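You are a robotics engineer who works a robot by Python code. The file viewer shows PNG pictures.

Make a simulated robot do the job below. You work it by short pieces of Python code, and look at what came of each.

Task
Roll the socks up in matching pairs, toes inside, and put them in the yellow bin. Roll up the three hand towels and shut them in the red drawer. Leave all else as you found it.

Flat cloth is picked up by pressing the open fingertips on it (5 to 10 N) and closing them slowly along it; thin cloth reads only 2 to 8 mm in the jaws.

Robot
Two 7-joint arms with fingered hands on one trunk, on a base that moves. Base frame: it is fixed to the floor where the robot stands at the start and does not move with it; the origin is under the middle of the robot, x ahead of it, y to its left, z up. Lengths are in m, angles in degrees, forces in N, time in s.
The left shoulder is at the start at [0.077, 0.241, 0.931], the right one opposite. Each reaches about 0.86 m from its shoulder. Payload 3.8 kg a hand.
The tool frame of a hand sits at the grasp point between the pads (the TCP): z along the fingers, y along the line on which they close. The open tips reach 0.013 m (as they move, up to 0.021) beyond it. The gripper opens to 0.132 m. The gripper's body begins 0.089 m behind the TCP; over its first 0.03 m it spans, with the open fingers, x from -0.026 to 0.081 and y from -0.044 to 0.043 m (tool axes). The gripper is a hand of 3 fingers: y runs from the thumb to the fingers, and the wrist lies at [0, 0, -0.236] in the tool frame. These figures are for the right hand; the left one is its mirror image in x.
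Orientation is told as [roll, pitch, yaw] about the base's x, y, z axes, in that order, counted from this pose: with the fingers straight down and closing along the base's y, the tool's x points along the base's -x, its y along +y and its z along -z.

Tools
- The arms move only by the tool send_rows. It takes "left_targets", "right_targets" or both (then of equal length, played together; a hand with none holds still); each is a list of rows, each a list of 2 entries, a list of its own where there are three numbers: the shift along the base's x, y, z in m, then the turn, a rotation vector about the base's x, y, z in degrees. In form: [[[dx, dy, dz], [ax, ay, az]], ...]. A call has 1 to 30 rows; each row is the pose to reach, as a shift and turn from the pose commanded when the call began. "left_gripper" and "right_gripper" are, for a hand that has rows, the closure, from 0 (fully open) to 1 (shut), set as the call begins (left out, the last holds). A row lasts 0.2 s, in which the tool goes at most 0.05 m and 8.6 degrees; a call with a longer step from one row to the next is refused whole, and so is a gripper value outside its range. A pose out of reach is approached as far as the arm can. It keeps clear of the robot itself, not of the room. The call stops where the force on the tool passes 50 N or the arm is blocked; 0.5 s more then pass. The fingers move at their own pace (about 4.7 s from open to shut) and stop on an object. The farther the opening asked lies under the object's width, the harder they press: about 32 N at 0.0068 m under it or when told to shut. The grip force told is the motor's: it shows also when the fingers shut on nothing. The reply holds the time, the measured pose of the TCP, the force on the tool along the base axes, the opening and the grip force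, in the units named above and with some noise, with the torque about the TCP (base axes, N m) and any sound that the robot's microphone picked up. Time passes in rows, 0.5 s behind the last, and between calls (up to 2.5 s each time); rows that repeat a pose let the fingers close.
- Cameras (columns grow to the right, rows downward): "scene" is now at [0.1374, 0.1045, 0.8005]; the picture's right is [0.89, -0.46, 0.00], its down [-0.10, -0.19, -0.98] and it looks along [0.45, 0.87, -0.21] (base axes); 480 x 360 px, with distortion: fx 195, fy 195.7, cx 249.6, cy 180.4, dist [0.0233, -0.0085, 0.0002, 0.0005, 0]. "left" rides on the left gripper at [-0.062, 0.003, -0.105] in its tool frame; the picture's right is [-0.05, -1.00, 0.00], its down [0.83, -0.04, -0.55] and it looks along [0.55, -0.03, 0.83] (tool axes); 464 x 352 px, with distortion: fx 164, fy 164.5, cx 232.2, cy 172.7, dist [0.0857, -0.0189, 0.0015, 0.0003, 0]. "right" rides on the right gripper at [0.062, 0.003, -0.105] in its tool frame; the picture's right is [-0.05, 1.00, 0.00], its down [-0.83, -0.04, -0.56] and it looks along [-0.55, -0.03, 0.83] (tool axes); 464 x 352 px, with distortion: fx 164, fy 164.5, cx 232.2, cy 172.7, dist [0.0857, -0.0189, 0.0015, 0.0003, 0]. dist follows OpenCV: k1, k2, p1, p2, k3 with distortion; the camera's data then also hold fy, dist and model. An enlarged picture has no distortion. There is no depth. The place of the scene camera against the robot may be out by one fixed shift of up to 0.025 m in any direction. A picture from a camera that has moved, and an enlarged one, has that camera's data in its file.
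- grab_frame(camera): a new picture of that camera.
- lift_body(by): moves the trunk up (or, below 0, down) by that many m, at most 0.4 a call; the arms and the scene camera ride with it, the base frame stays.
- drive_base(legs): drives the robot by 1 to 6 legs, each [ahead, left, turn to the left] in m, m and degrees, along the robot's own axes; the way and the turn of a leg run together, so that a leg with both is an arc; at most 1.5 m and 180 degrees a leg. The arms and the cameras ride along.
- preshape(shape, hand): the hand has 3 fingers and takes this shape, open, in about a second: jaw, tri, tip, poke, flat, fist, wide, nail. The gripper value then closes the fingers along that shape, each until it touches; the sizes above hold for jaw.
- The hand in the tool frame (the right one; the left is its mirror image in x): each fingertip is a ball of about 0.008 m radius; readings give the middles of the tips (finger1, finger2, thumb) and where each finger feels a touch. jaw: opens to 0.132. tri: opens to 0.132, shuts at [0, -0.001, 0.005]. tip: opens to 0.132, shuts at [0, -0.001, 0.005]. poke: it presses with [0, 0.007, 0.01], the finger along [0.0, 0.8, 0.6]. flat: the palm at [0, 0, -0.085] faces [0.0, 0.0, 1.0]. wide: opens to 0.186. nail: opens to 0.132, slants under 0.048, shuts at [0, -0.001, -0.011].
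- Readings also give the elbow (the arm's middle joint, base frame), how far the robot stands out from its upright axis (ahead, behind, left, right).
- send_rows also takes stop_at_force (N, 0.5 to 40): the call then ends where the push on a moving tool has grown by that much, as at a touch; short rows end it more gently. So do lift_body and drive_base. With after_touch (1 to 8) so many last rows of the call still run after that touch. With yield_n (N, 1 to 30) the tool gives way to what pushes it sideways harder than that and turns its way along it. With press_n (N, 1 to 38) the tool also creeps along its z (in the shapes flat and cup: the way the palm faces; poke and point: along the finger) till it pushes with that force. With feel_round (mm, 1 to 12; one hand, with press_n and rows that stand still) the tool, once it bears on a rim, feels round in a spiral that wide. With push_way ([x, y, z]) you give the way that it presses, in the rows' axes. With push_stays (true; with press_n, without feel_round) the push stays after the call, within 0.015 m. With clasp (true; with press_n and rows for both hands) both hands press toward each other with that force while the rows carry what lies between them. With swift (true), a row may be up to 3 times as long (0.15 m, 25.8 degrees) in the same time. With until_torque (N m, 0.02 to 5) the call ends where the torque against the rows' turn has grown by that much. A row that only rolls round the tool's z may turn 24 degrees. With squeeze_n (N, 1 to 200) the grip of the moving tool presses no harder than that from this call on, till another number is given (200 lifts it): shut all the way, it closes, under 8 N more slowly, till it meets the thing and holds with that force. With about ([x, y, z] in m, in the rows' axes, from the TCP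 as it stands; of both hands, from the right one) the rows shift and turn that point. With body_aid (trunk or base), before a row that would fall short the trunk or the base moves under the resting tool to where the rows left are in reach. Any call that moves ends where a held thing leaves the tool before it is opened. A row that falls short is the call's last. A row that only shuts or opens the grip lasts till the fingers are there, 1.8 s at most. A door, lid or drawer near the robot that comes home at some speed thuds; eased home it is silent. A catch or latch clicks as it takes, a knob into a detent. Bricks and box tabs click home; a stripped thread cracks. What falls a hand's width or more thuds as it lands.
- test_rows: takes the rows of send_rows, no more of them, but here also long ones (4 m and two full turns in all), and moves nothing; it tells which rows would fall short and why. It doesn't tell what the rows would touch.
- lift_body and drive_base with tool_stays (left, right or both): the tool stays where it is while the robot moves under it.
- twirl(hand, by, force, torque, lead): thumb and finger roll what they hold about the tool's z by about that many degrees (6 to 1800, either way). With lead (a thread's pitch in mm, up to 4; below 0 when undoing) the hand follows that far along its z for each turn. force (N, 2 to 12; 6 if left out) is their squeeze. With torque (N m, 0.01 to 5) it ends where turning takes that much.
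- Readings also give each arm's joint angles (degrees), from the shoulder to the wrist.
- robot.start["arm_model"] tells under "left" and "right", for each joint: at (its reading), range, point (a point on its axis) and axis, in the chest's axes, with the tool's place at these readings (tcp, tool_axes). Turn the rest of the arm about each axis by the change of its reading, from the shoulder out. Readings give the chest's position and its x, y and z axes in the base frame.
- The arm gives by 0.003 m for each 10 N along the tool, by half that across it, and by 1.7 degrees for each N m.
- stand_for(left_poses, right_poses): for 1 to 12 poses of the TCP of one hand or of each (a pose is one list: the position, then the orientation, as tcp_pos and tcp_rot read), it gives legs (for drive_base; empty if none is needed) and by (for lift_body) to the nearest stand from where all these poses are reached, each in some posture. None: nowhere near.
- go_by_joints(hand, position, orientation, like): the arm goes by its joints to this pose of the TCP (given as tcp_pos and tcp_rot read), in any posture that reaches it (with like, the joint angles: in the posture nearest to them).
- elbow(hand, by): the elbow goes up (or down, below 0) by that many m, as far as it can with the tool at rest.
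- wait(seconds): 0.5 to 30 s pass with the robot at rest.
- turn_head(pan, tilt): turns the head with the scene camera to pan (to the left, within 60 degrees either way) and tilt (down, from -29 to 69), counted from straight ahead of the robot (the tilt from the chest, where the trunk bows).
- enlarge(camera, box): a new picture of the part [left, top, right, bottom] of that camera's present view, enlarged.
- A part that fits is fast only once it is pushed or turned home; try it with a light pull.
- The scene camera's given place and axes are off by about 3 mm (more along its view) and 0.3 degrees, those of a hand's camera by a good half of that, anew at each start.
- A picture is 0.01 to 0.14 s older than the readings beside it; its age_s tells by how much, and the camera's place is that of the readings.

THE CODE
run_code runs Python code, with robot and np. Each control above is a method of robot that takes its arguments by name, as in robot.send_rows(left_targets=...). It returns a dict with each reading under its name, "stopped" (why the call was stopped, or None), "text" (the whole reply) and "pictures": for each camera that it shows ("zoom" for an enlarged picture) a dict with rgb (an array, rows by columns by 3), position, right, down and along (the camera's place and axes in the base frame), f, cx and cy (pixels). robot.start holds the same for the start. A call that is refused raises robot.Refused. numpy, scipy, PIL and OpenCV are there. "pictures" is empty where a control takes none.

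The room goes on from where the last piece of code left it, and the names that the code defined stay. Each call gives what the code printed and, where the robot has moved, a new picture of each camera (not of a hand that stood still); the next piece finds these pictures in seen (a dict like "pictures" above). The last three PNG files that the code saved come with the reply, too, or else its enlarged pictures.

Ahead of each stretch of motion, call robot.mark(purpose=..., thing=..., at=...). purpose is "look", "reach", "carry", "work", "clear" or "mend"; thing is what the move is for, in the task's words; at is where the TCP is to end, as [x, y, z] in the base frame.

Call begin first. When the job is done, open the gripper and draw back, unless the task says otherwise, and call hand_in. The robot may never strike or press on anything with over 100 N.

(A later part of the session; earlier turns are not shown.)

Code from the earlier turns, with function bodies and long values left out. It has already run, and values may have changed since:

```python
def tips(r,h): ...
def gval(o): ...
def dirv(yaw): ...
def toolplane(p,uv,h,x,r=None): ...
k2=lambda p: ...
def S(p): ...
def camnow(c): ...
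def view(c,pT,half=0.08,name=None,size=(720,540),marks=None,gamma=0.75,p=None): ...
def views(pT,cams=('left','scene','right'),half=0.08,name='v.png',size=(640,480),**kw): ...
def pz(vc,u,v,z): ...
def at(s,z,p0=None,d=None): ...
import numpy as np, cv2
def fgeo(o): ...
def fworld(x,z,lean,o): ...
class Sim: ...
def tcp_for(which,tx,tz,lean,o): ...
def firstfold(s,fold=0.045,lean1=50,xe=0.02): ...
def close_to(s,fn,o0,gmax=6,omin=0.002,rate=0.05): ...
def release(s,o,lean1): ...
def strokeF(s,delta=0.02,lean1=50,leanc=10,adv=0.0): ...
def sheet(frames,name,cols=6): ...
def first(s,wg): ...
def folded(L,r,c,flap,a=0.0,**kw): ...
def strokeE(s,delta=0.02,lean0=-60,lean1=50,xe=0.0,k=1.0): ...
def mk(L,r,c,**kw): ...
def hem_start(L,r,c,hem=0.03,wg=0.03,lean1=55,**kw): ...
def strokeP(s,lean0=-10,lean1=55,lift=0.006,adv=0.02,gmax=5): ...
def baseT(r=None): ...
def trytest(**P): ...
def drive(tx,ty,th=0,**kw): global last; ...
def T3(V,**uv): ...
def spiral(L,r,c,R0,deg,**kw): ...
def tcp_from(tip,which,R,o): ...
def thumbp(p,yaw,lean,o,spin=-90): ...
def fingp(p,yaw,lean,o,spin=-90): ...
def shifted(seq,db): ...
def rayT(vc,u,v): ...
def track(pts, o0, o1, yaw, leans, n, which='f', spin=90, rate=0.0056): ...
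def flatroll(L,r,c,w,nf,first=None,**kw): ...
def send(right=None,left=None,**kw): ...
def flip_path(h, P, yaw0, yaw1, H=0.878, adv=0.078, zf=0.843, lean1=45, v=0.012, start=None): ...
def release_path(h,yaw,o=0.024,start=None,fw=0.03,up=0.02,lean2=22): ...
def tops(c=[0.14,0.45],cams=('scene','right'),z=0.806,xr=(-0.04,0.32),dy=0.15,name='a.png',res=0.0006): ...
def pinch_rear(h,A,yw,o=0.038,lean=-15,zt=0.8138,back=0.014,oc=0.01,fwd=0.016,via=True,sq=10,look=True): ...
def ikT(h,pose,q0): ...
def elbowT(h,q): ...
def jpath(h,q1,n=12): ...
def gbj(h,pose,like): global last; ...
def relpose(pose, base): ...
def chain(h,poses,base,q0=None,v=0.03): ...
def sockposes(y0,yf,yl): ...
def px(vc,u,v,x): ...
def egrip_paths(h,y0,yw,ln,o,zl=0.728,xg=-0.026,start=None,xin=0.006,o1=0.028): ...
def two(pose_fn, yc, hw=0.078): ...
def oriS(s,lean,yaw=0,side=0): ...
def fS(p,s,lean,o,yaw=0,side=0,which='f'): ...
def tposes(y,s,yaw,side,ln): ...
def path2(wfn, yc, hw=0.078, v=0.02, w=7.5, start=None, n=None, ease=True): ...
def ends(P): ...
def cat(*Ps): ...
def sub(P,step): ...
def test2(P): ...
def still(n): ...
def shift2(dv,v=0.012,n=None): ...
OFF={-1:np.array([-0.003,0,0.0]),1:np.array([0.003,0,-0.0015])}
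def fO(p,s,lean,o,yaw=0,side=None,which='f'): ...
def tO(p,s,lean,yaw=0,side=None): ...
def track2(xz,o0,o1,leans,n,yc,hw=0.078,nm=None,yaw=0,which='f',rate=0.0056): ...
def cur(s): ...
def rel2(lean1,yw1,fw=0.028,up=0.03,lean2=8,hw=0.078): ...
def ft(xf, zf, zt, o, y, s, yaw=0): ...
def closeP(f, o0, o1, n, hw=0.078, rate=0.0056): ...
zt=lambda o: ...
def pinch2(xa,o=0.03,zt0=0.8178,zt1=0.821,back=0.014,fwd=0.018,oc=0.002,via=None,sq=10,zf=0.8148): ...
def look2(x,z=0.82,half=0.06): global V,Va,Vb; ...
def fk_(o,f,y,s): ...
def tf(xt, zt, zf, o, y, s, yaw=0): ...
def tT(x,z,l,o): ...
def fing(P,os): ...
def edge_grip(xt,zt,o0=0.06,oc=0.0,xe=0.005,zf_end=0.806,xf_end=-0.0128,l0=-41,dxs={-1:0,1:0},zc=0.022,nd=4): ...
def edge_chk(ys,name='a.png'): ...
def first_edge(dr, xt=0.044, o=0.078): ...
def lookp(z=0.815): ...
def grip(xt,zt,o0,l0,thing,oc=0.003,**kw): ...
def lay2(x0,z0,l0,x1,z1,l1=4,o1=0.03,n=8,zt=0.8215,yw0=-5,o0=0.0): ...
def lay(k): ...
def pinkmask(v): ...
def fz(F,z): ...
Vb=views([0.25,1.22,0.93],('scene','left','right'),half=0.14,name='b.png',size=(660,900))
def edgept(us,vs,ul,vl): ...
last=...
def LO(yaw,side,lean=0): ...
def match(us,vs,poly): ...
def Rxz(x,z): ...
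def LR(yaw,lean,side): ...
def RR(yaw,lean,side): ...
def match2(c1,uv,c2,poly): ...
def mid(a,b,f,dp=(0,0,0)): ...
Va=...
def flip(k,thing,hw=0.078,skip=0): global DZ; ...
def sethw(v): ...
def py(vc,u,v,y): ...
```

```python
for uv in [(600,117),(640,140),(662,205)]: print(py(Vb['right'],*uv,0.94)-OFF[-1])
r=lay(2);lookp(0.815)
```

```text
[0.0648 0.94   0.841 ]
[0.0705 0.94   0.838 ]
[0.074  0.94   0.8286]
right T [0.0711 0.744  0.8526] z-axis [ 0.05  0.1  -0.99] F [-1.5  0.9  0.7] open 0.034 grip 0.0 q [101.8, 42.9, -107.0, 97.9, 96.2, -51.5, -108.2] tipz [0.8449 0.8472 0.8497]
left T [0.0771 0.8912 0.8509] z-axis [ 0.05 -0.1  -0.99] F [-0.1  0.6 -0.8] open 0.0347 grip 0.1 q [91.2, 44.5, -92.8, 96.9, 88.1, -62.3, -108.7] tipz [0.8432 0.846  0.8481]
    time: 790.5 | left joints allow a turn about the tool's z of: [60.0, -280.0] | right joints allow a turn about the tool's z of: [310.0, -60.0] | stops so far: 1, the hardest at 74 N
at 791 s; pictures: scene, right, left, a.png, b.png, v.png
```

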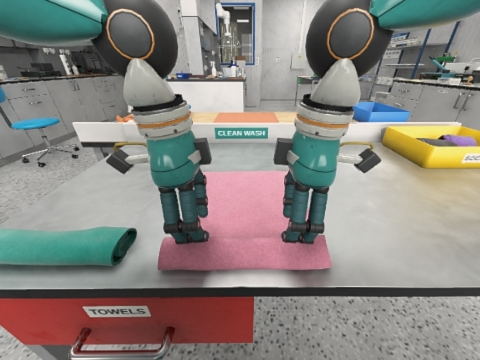

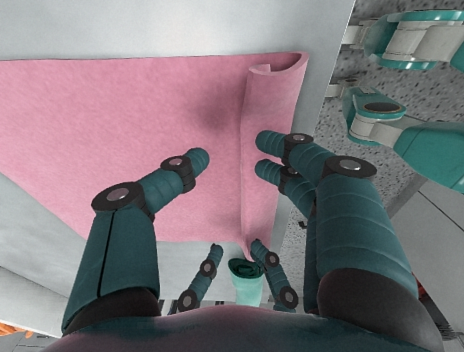

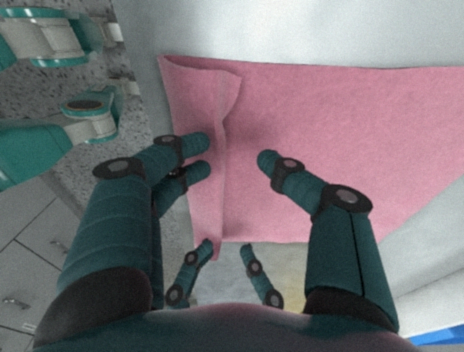

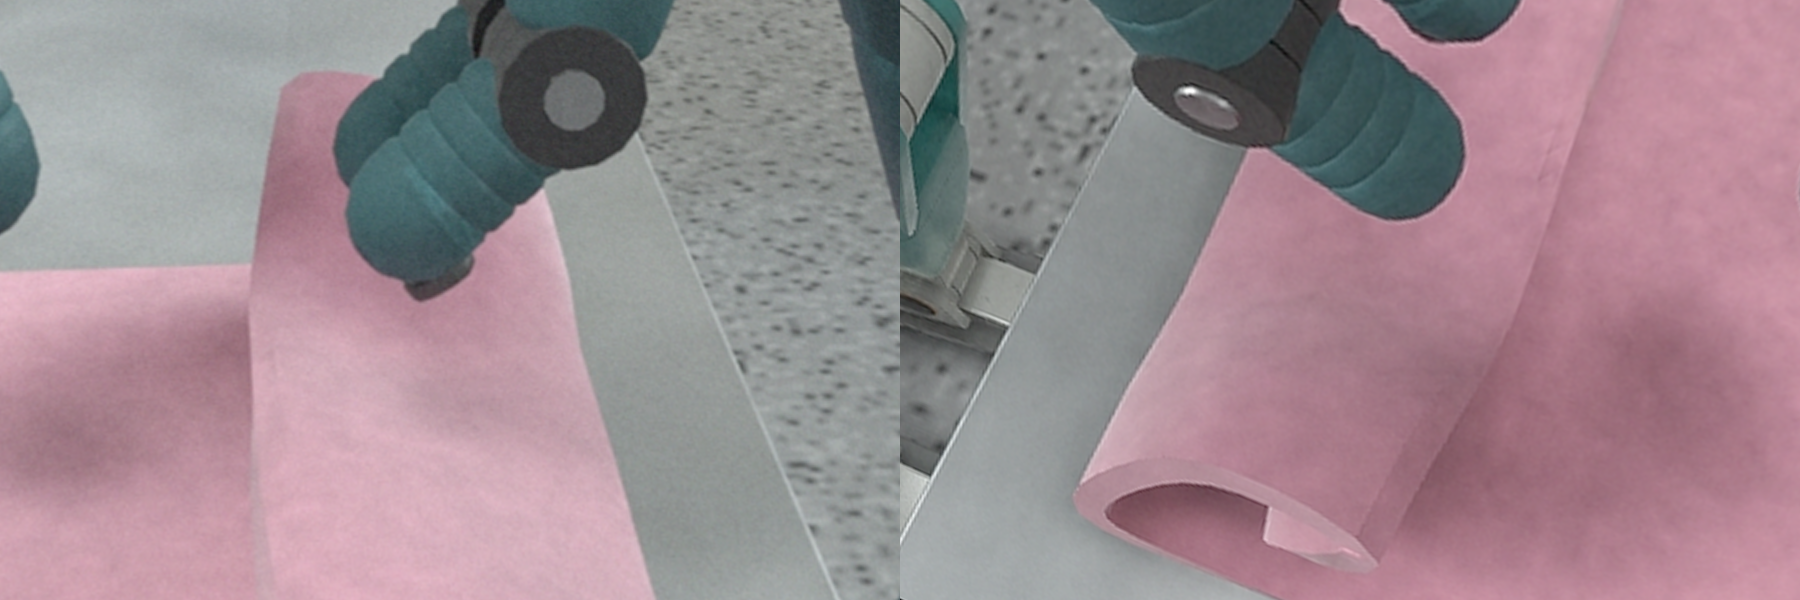

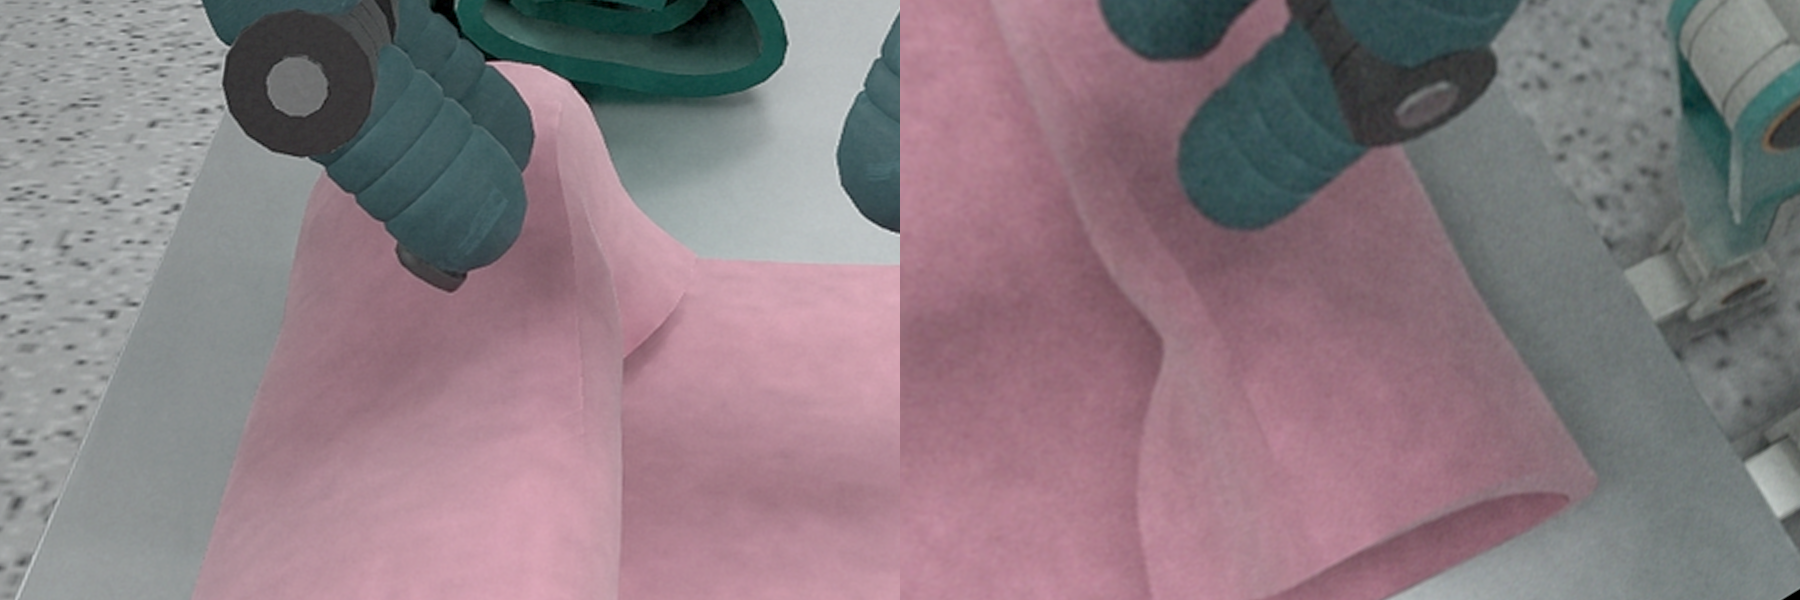

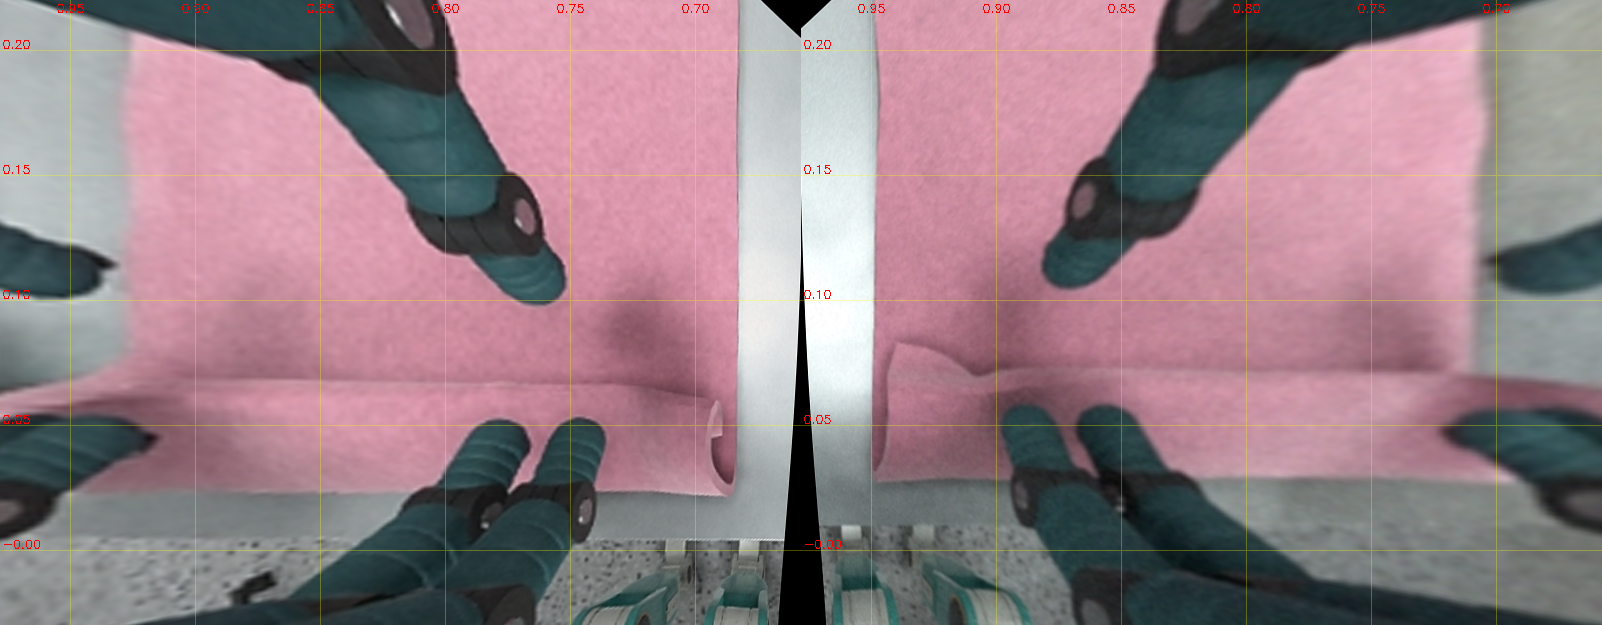

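```python
sethw(0.08);yc=0.819
r=grip(0.050,0.8205,0.064,-35,'pink hand towel',oc=0.003,xf_end=-0.0138,zf_end=0.8075,xe=0.004,zc=0.026,nd=5,dxs={-1:0.0005,1:-0.0005})
```

```text
finger x at touchdown [-0.0189 -0.0161 -0.0149 -0.0199 -0.0171 -0.0159]
right T [-0.015   0.7383  0.8178] z-axis [ 0.76  0.1  -0.64] F [-1.4  0.9  0.4] open 0.0067 grip 6.6 q [86.2, 32.1, -120.7, 131.9, 6.7, -93.3, -41.6] tipz [0.8057 0.8083 0.8235]
left T [-0.0078  0.8989  0.8164] z-axis [ 0.76 -0.11 -0.64] F [ 0.2 -0.6 -0.7] open 0.0055 grip 7.1 q [74.9, 38.9, -109.6, 131.7, 1.9, -92.5, -55.5] tipz [0.8066 0.8067 0.8219]
    time: 796.1 | left joints allow a turn about the tool's z of: [170.0, -280.0] | right joints allow a turn about the tool's z of: [320.0, -170.0] | stops so far: 1, the hardest at 74 N
at 796 s; pictures: scene, right, left, v.png, a.png, b.png
```

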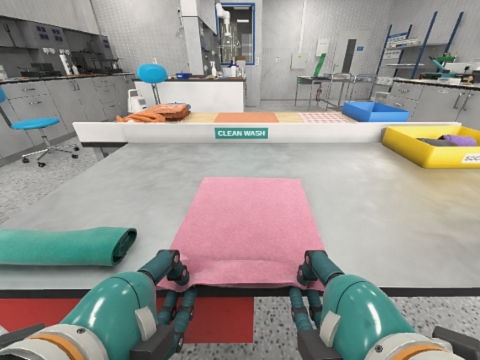

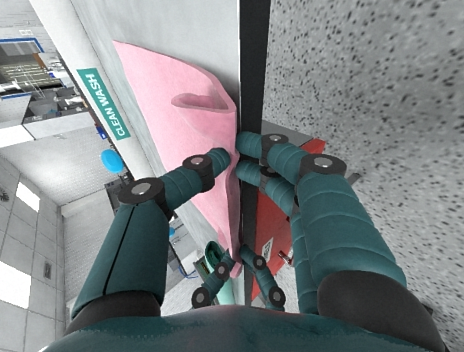

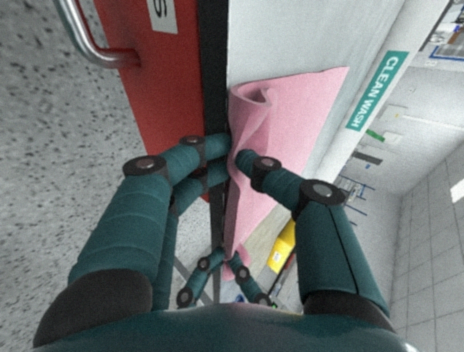

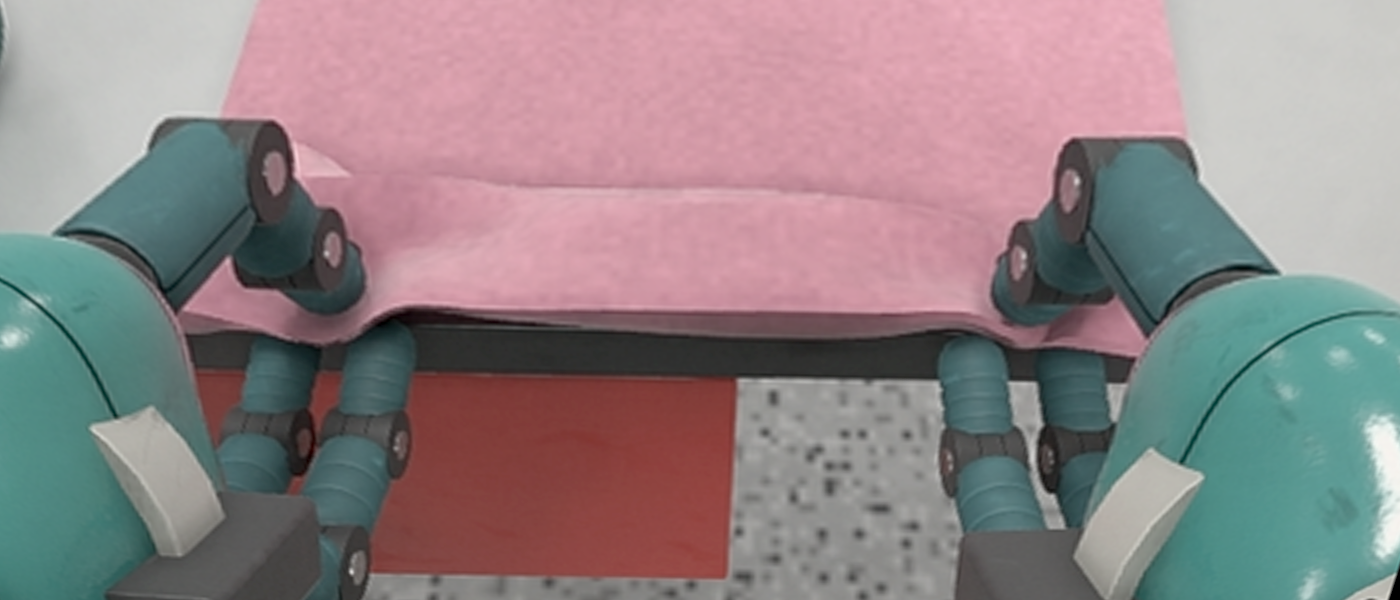

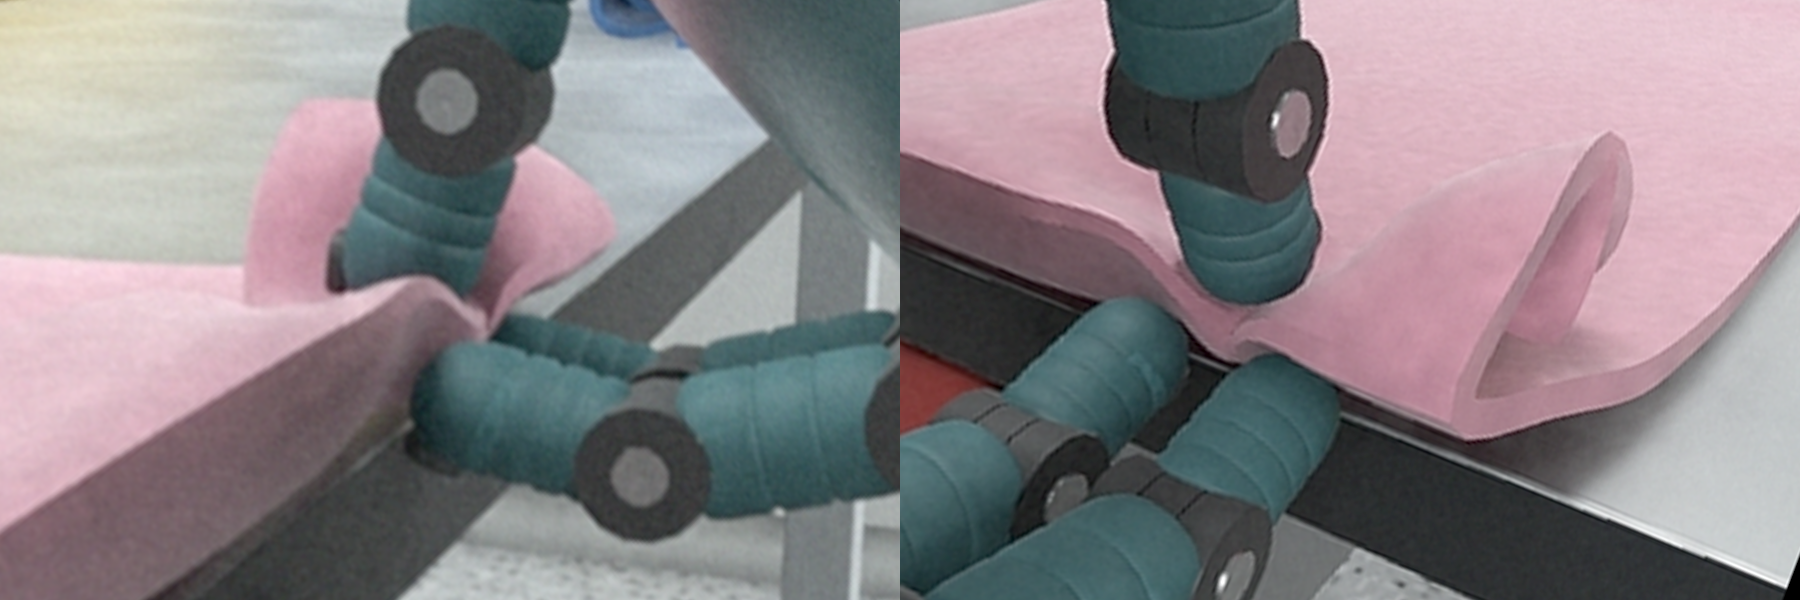

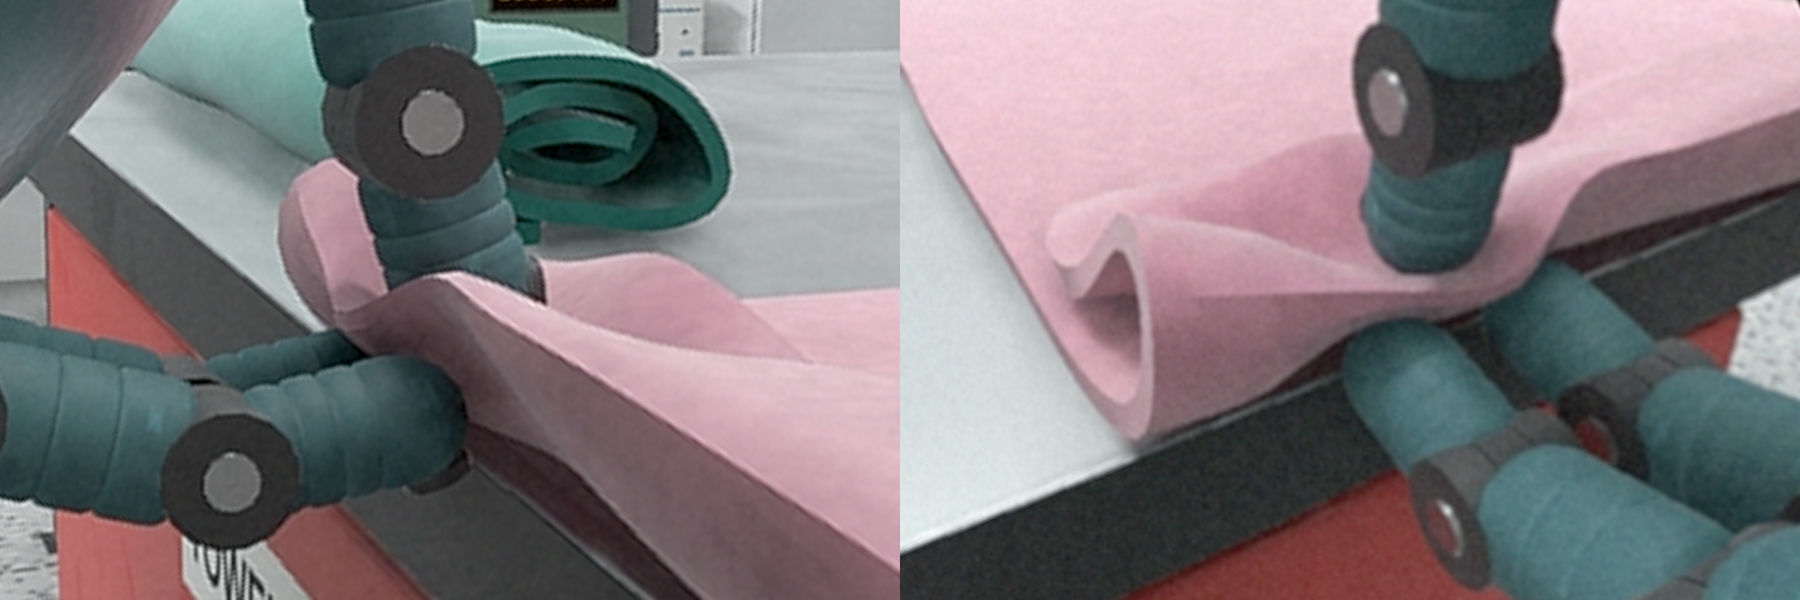

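```python
r=flip(3,'pink hand towel');look2(0.05,0.825,0.06)
```

```text
raise {-1: 0, 1: 0}
right T [0.0486 0.7391 0.8407] z-axis [-0.65  0.17 -0.74] F [-2.   1.4  1.2] open 0.0044 grip 5.1 q [87.3, 23.0, -99.3, 41.9, 135.7, -95.7, -143.9] tipz [0.8422 0.8438 0.8345]
left T [0.0556 0.8986 0.8395] z-axis [-0.66 -0.16 -0.74] F [-0.2  0.2 -0.4] open 0.0048 grip 7.0 q [83.5, 21.9, -88.2, 37.8, 125.2, -100.6, -143.2] tipz [0.8414 0.8439 0.8324]
    time: 799.2 | left joints allow a turn about the tool's z of: [30.0, -320.0] | right joints allow a turn about the tool's z of: [320.0, -30.0] | stops so far: 1, the hardest at 74 N
at 799 s; pictures: scene, right, left, v.png, a.png, b.png
```

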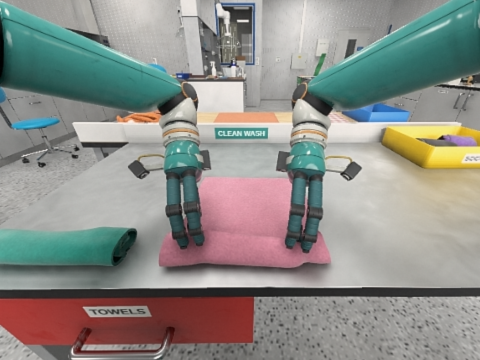

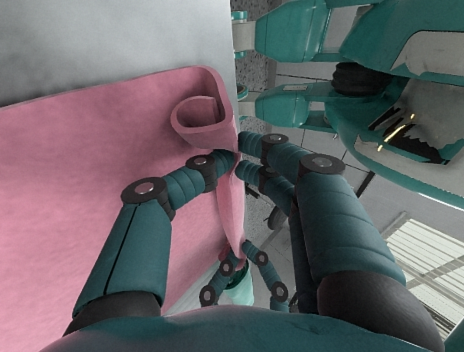

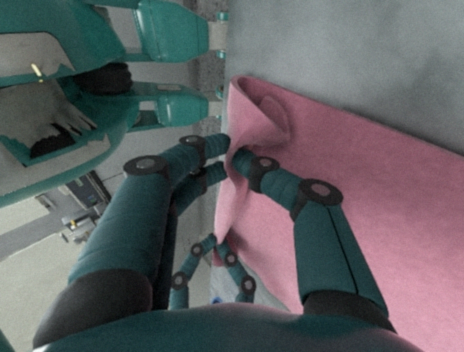

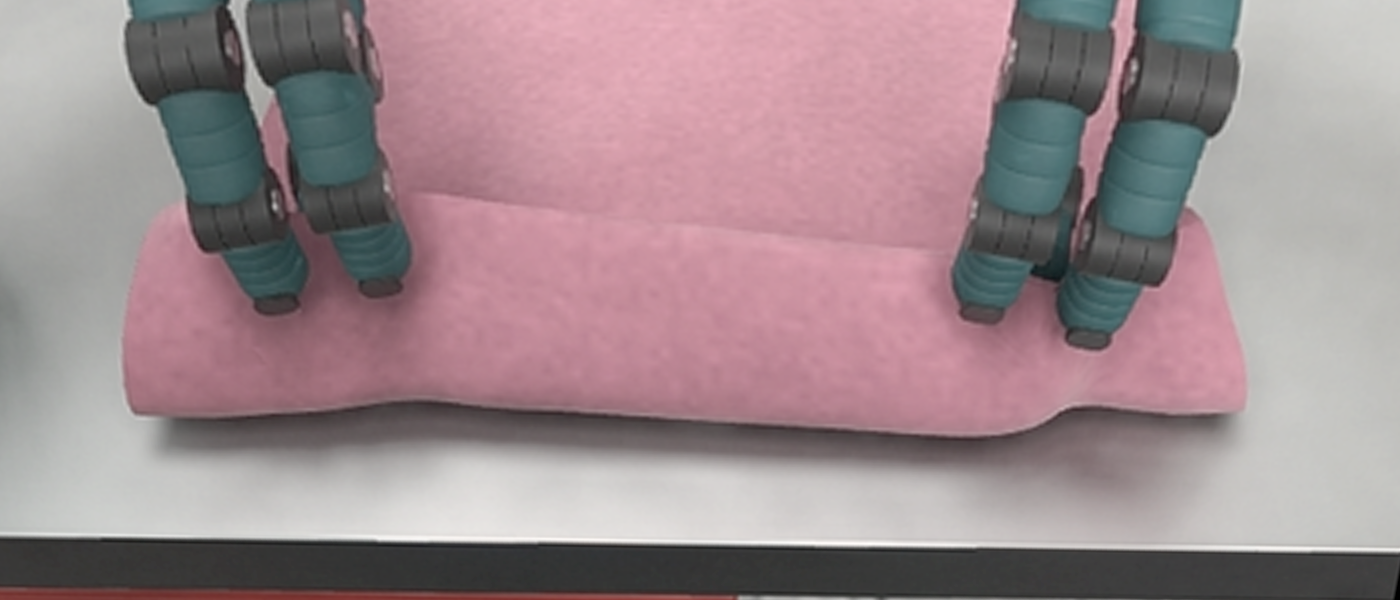

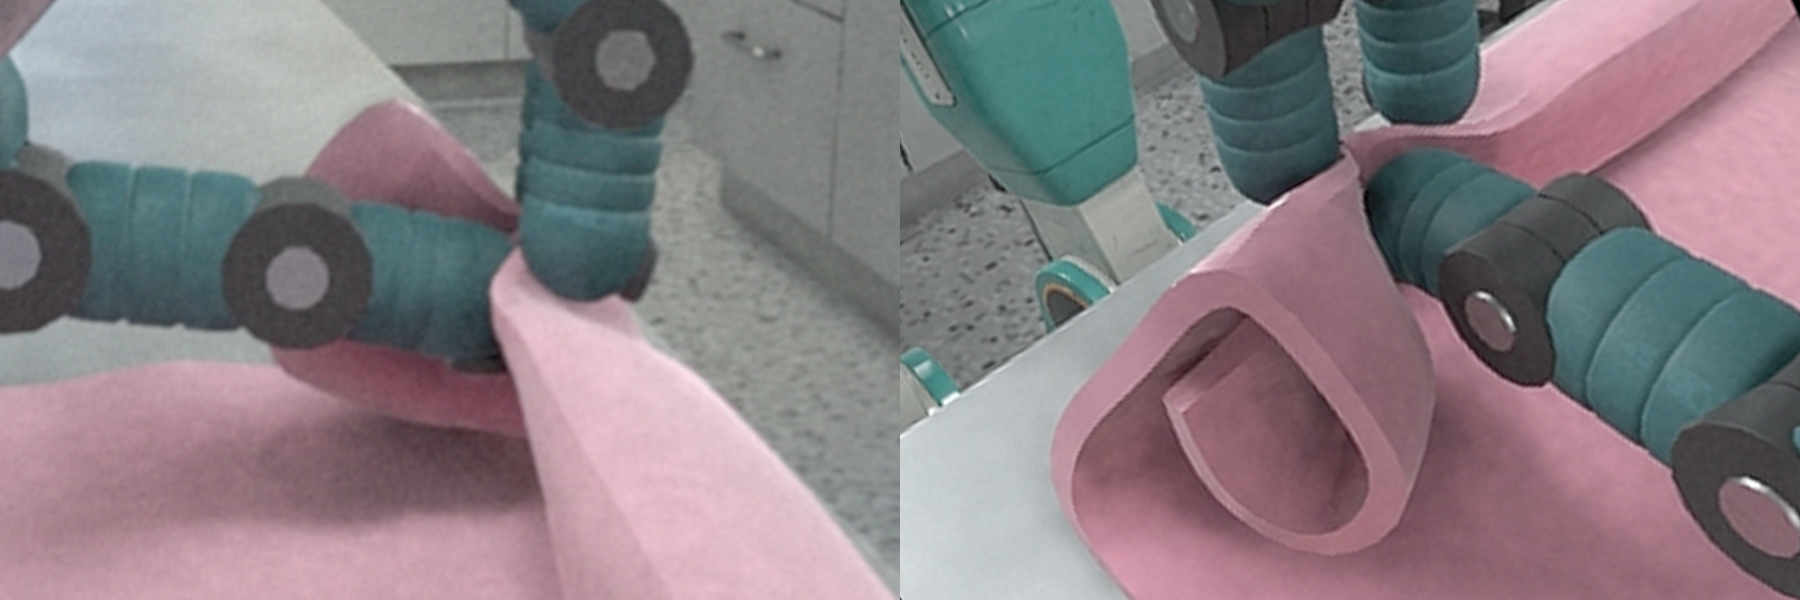

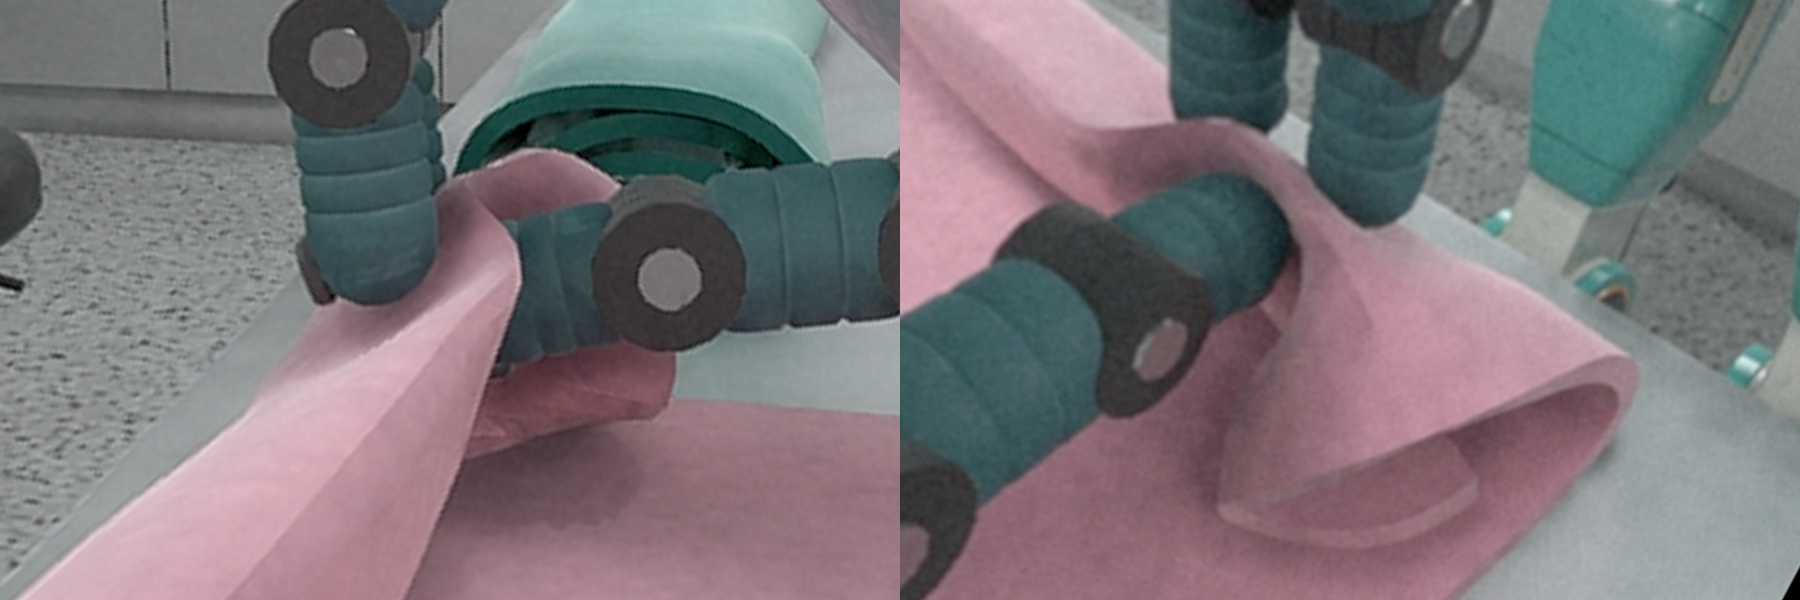

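```python
r=lay(3);lookp(0.818)
```

```text
right T [0.0802 0.738  0.8595] z-axis [ 0.05  0.11 -0.99] F [-1.8  0.7  0.7] open 0.0357 grip 0.0 q [105.5, 42.4, -111.7, 96.4, 101.7, -48.4, -112.0] tipz [0.8516 0.8544 0.8576]
left T [0.0871 0.8995 0.8584] z-axis [ 0.05 -0.1  -0.99] F [-0.1  0.4 -0.7] open 0.0359 grip 0.1 q [94.1, 45.3, -96.1, 95.3, 92.0, -60.0, -111.6] tipz [0.8502 0.8538 0.8562]
    time: 802.1 | left joints allow a turn about the tool's z of: [60.0, -280.0] | right joints allow a turn about the tool's z of: [310.0, -60.0] | stops so far: 1, the hardest at 74 N
at 802 s; pictures: scene, right, left, a.png, b.png, v.png
```

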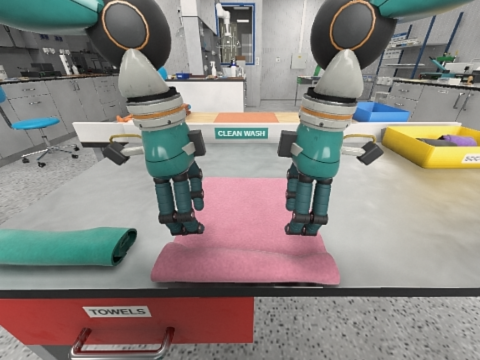

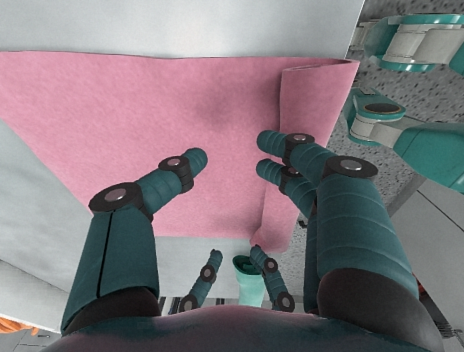

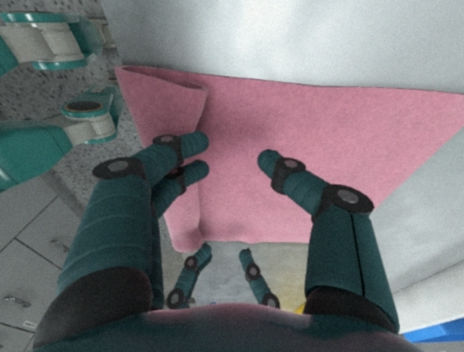

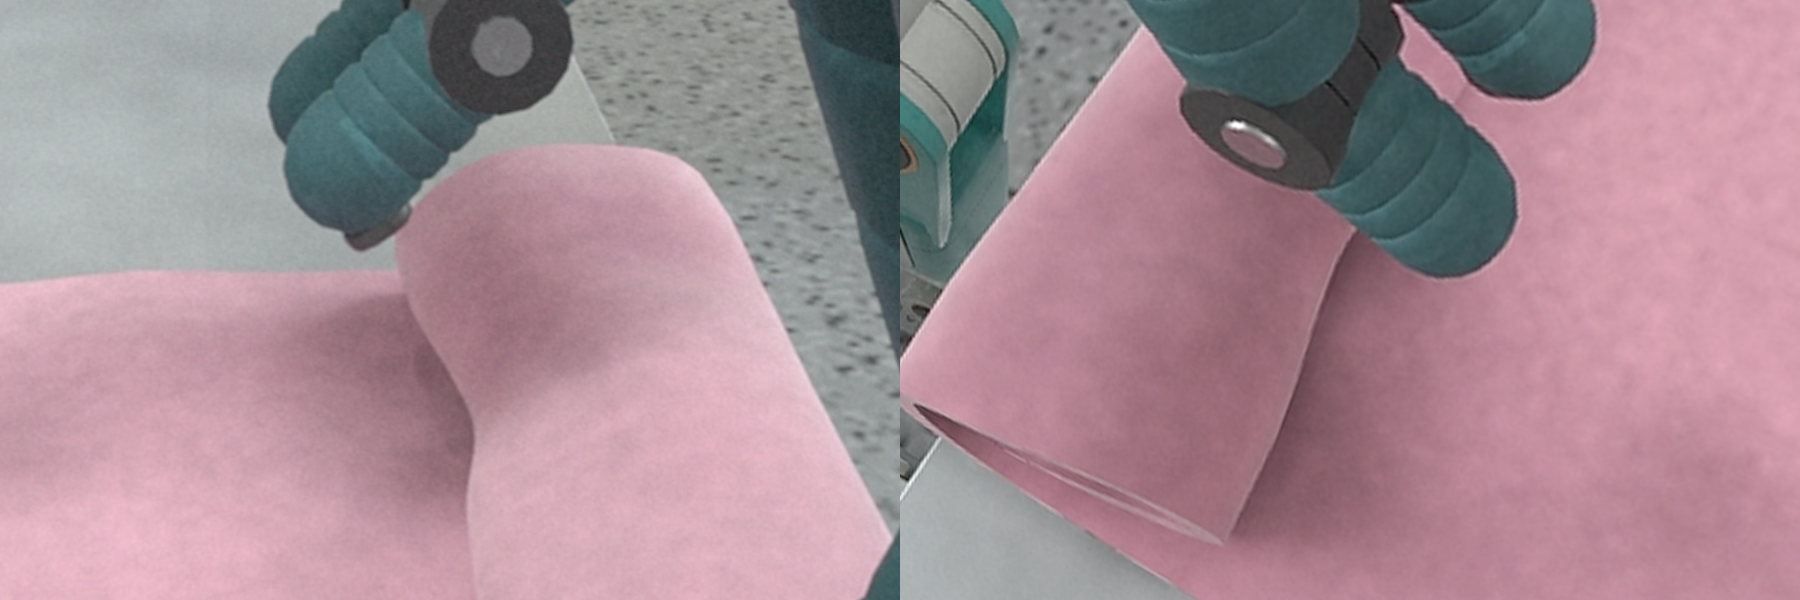

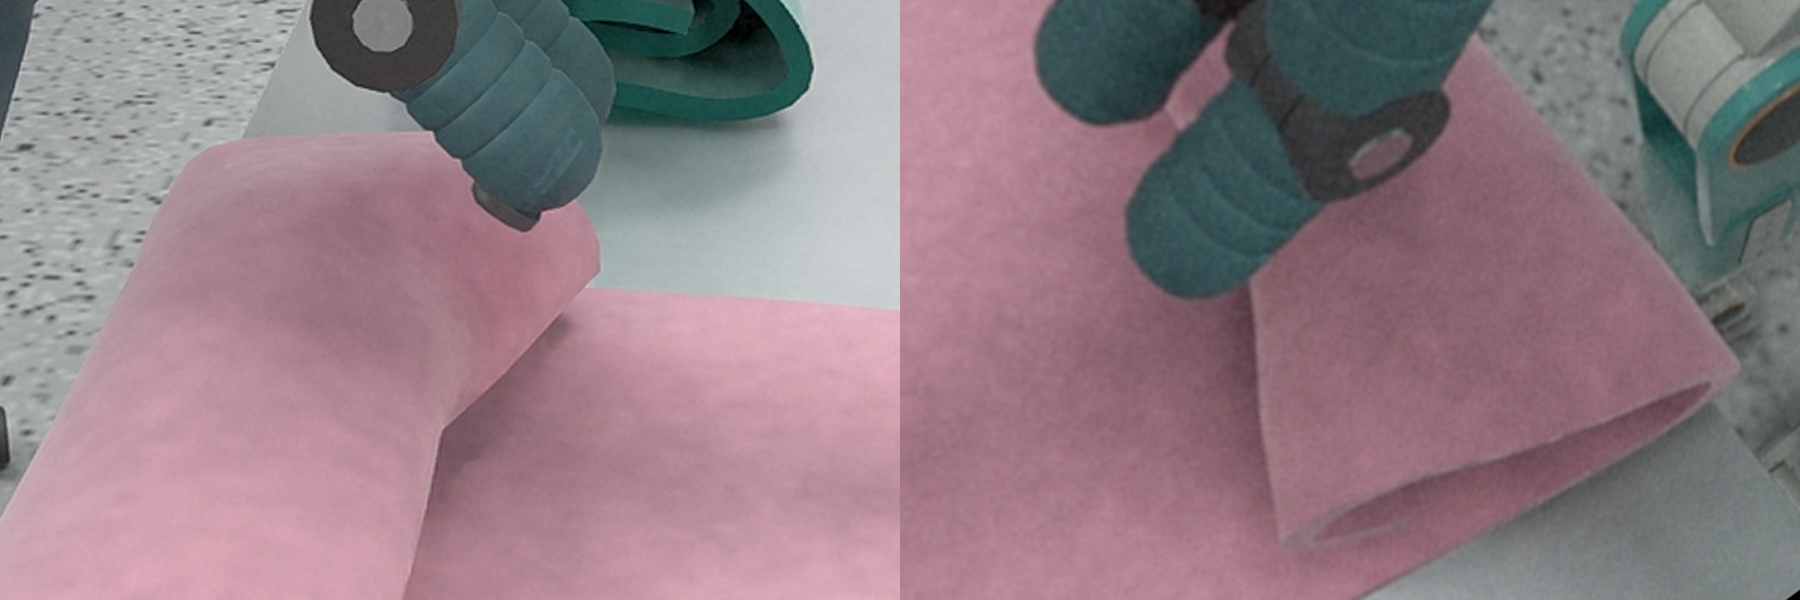

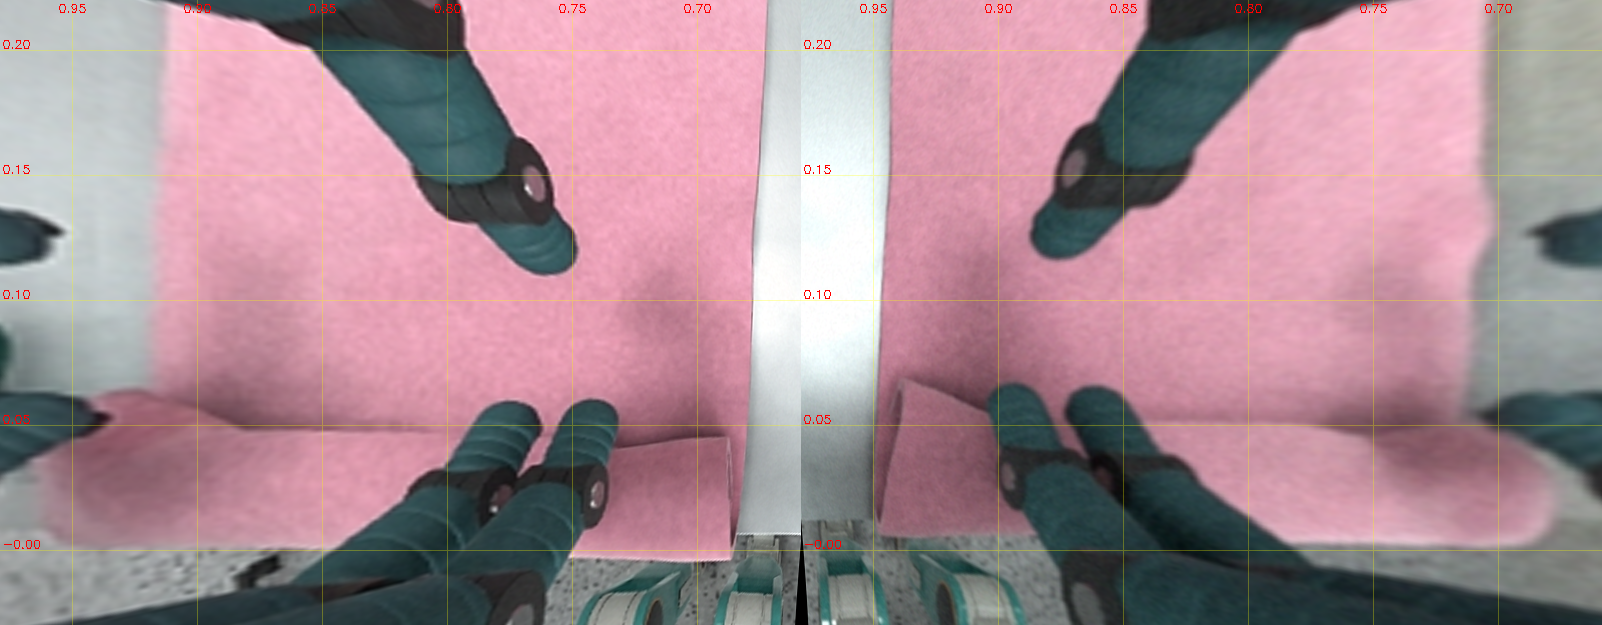

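```python
look2(0.025,0.818,0.06);tops([0.16,yc],('scene','right','left'),z=0.805,xr=(-0.04,0.32),dy=0.16,name='v.png',res=0.0005)
```

```text
at 802 s; pictures: a.png, b.png, v.png
```

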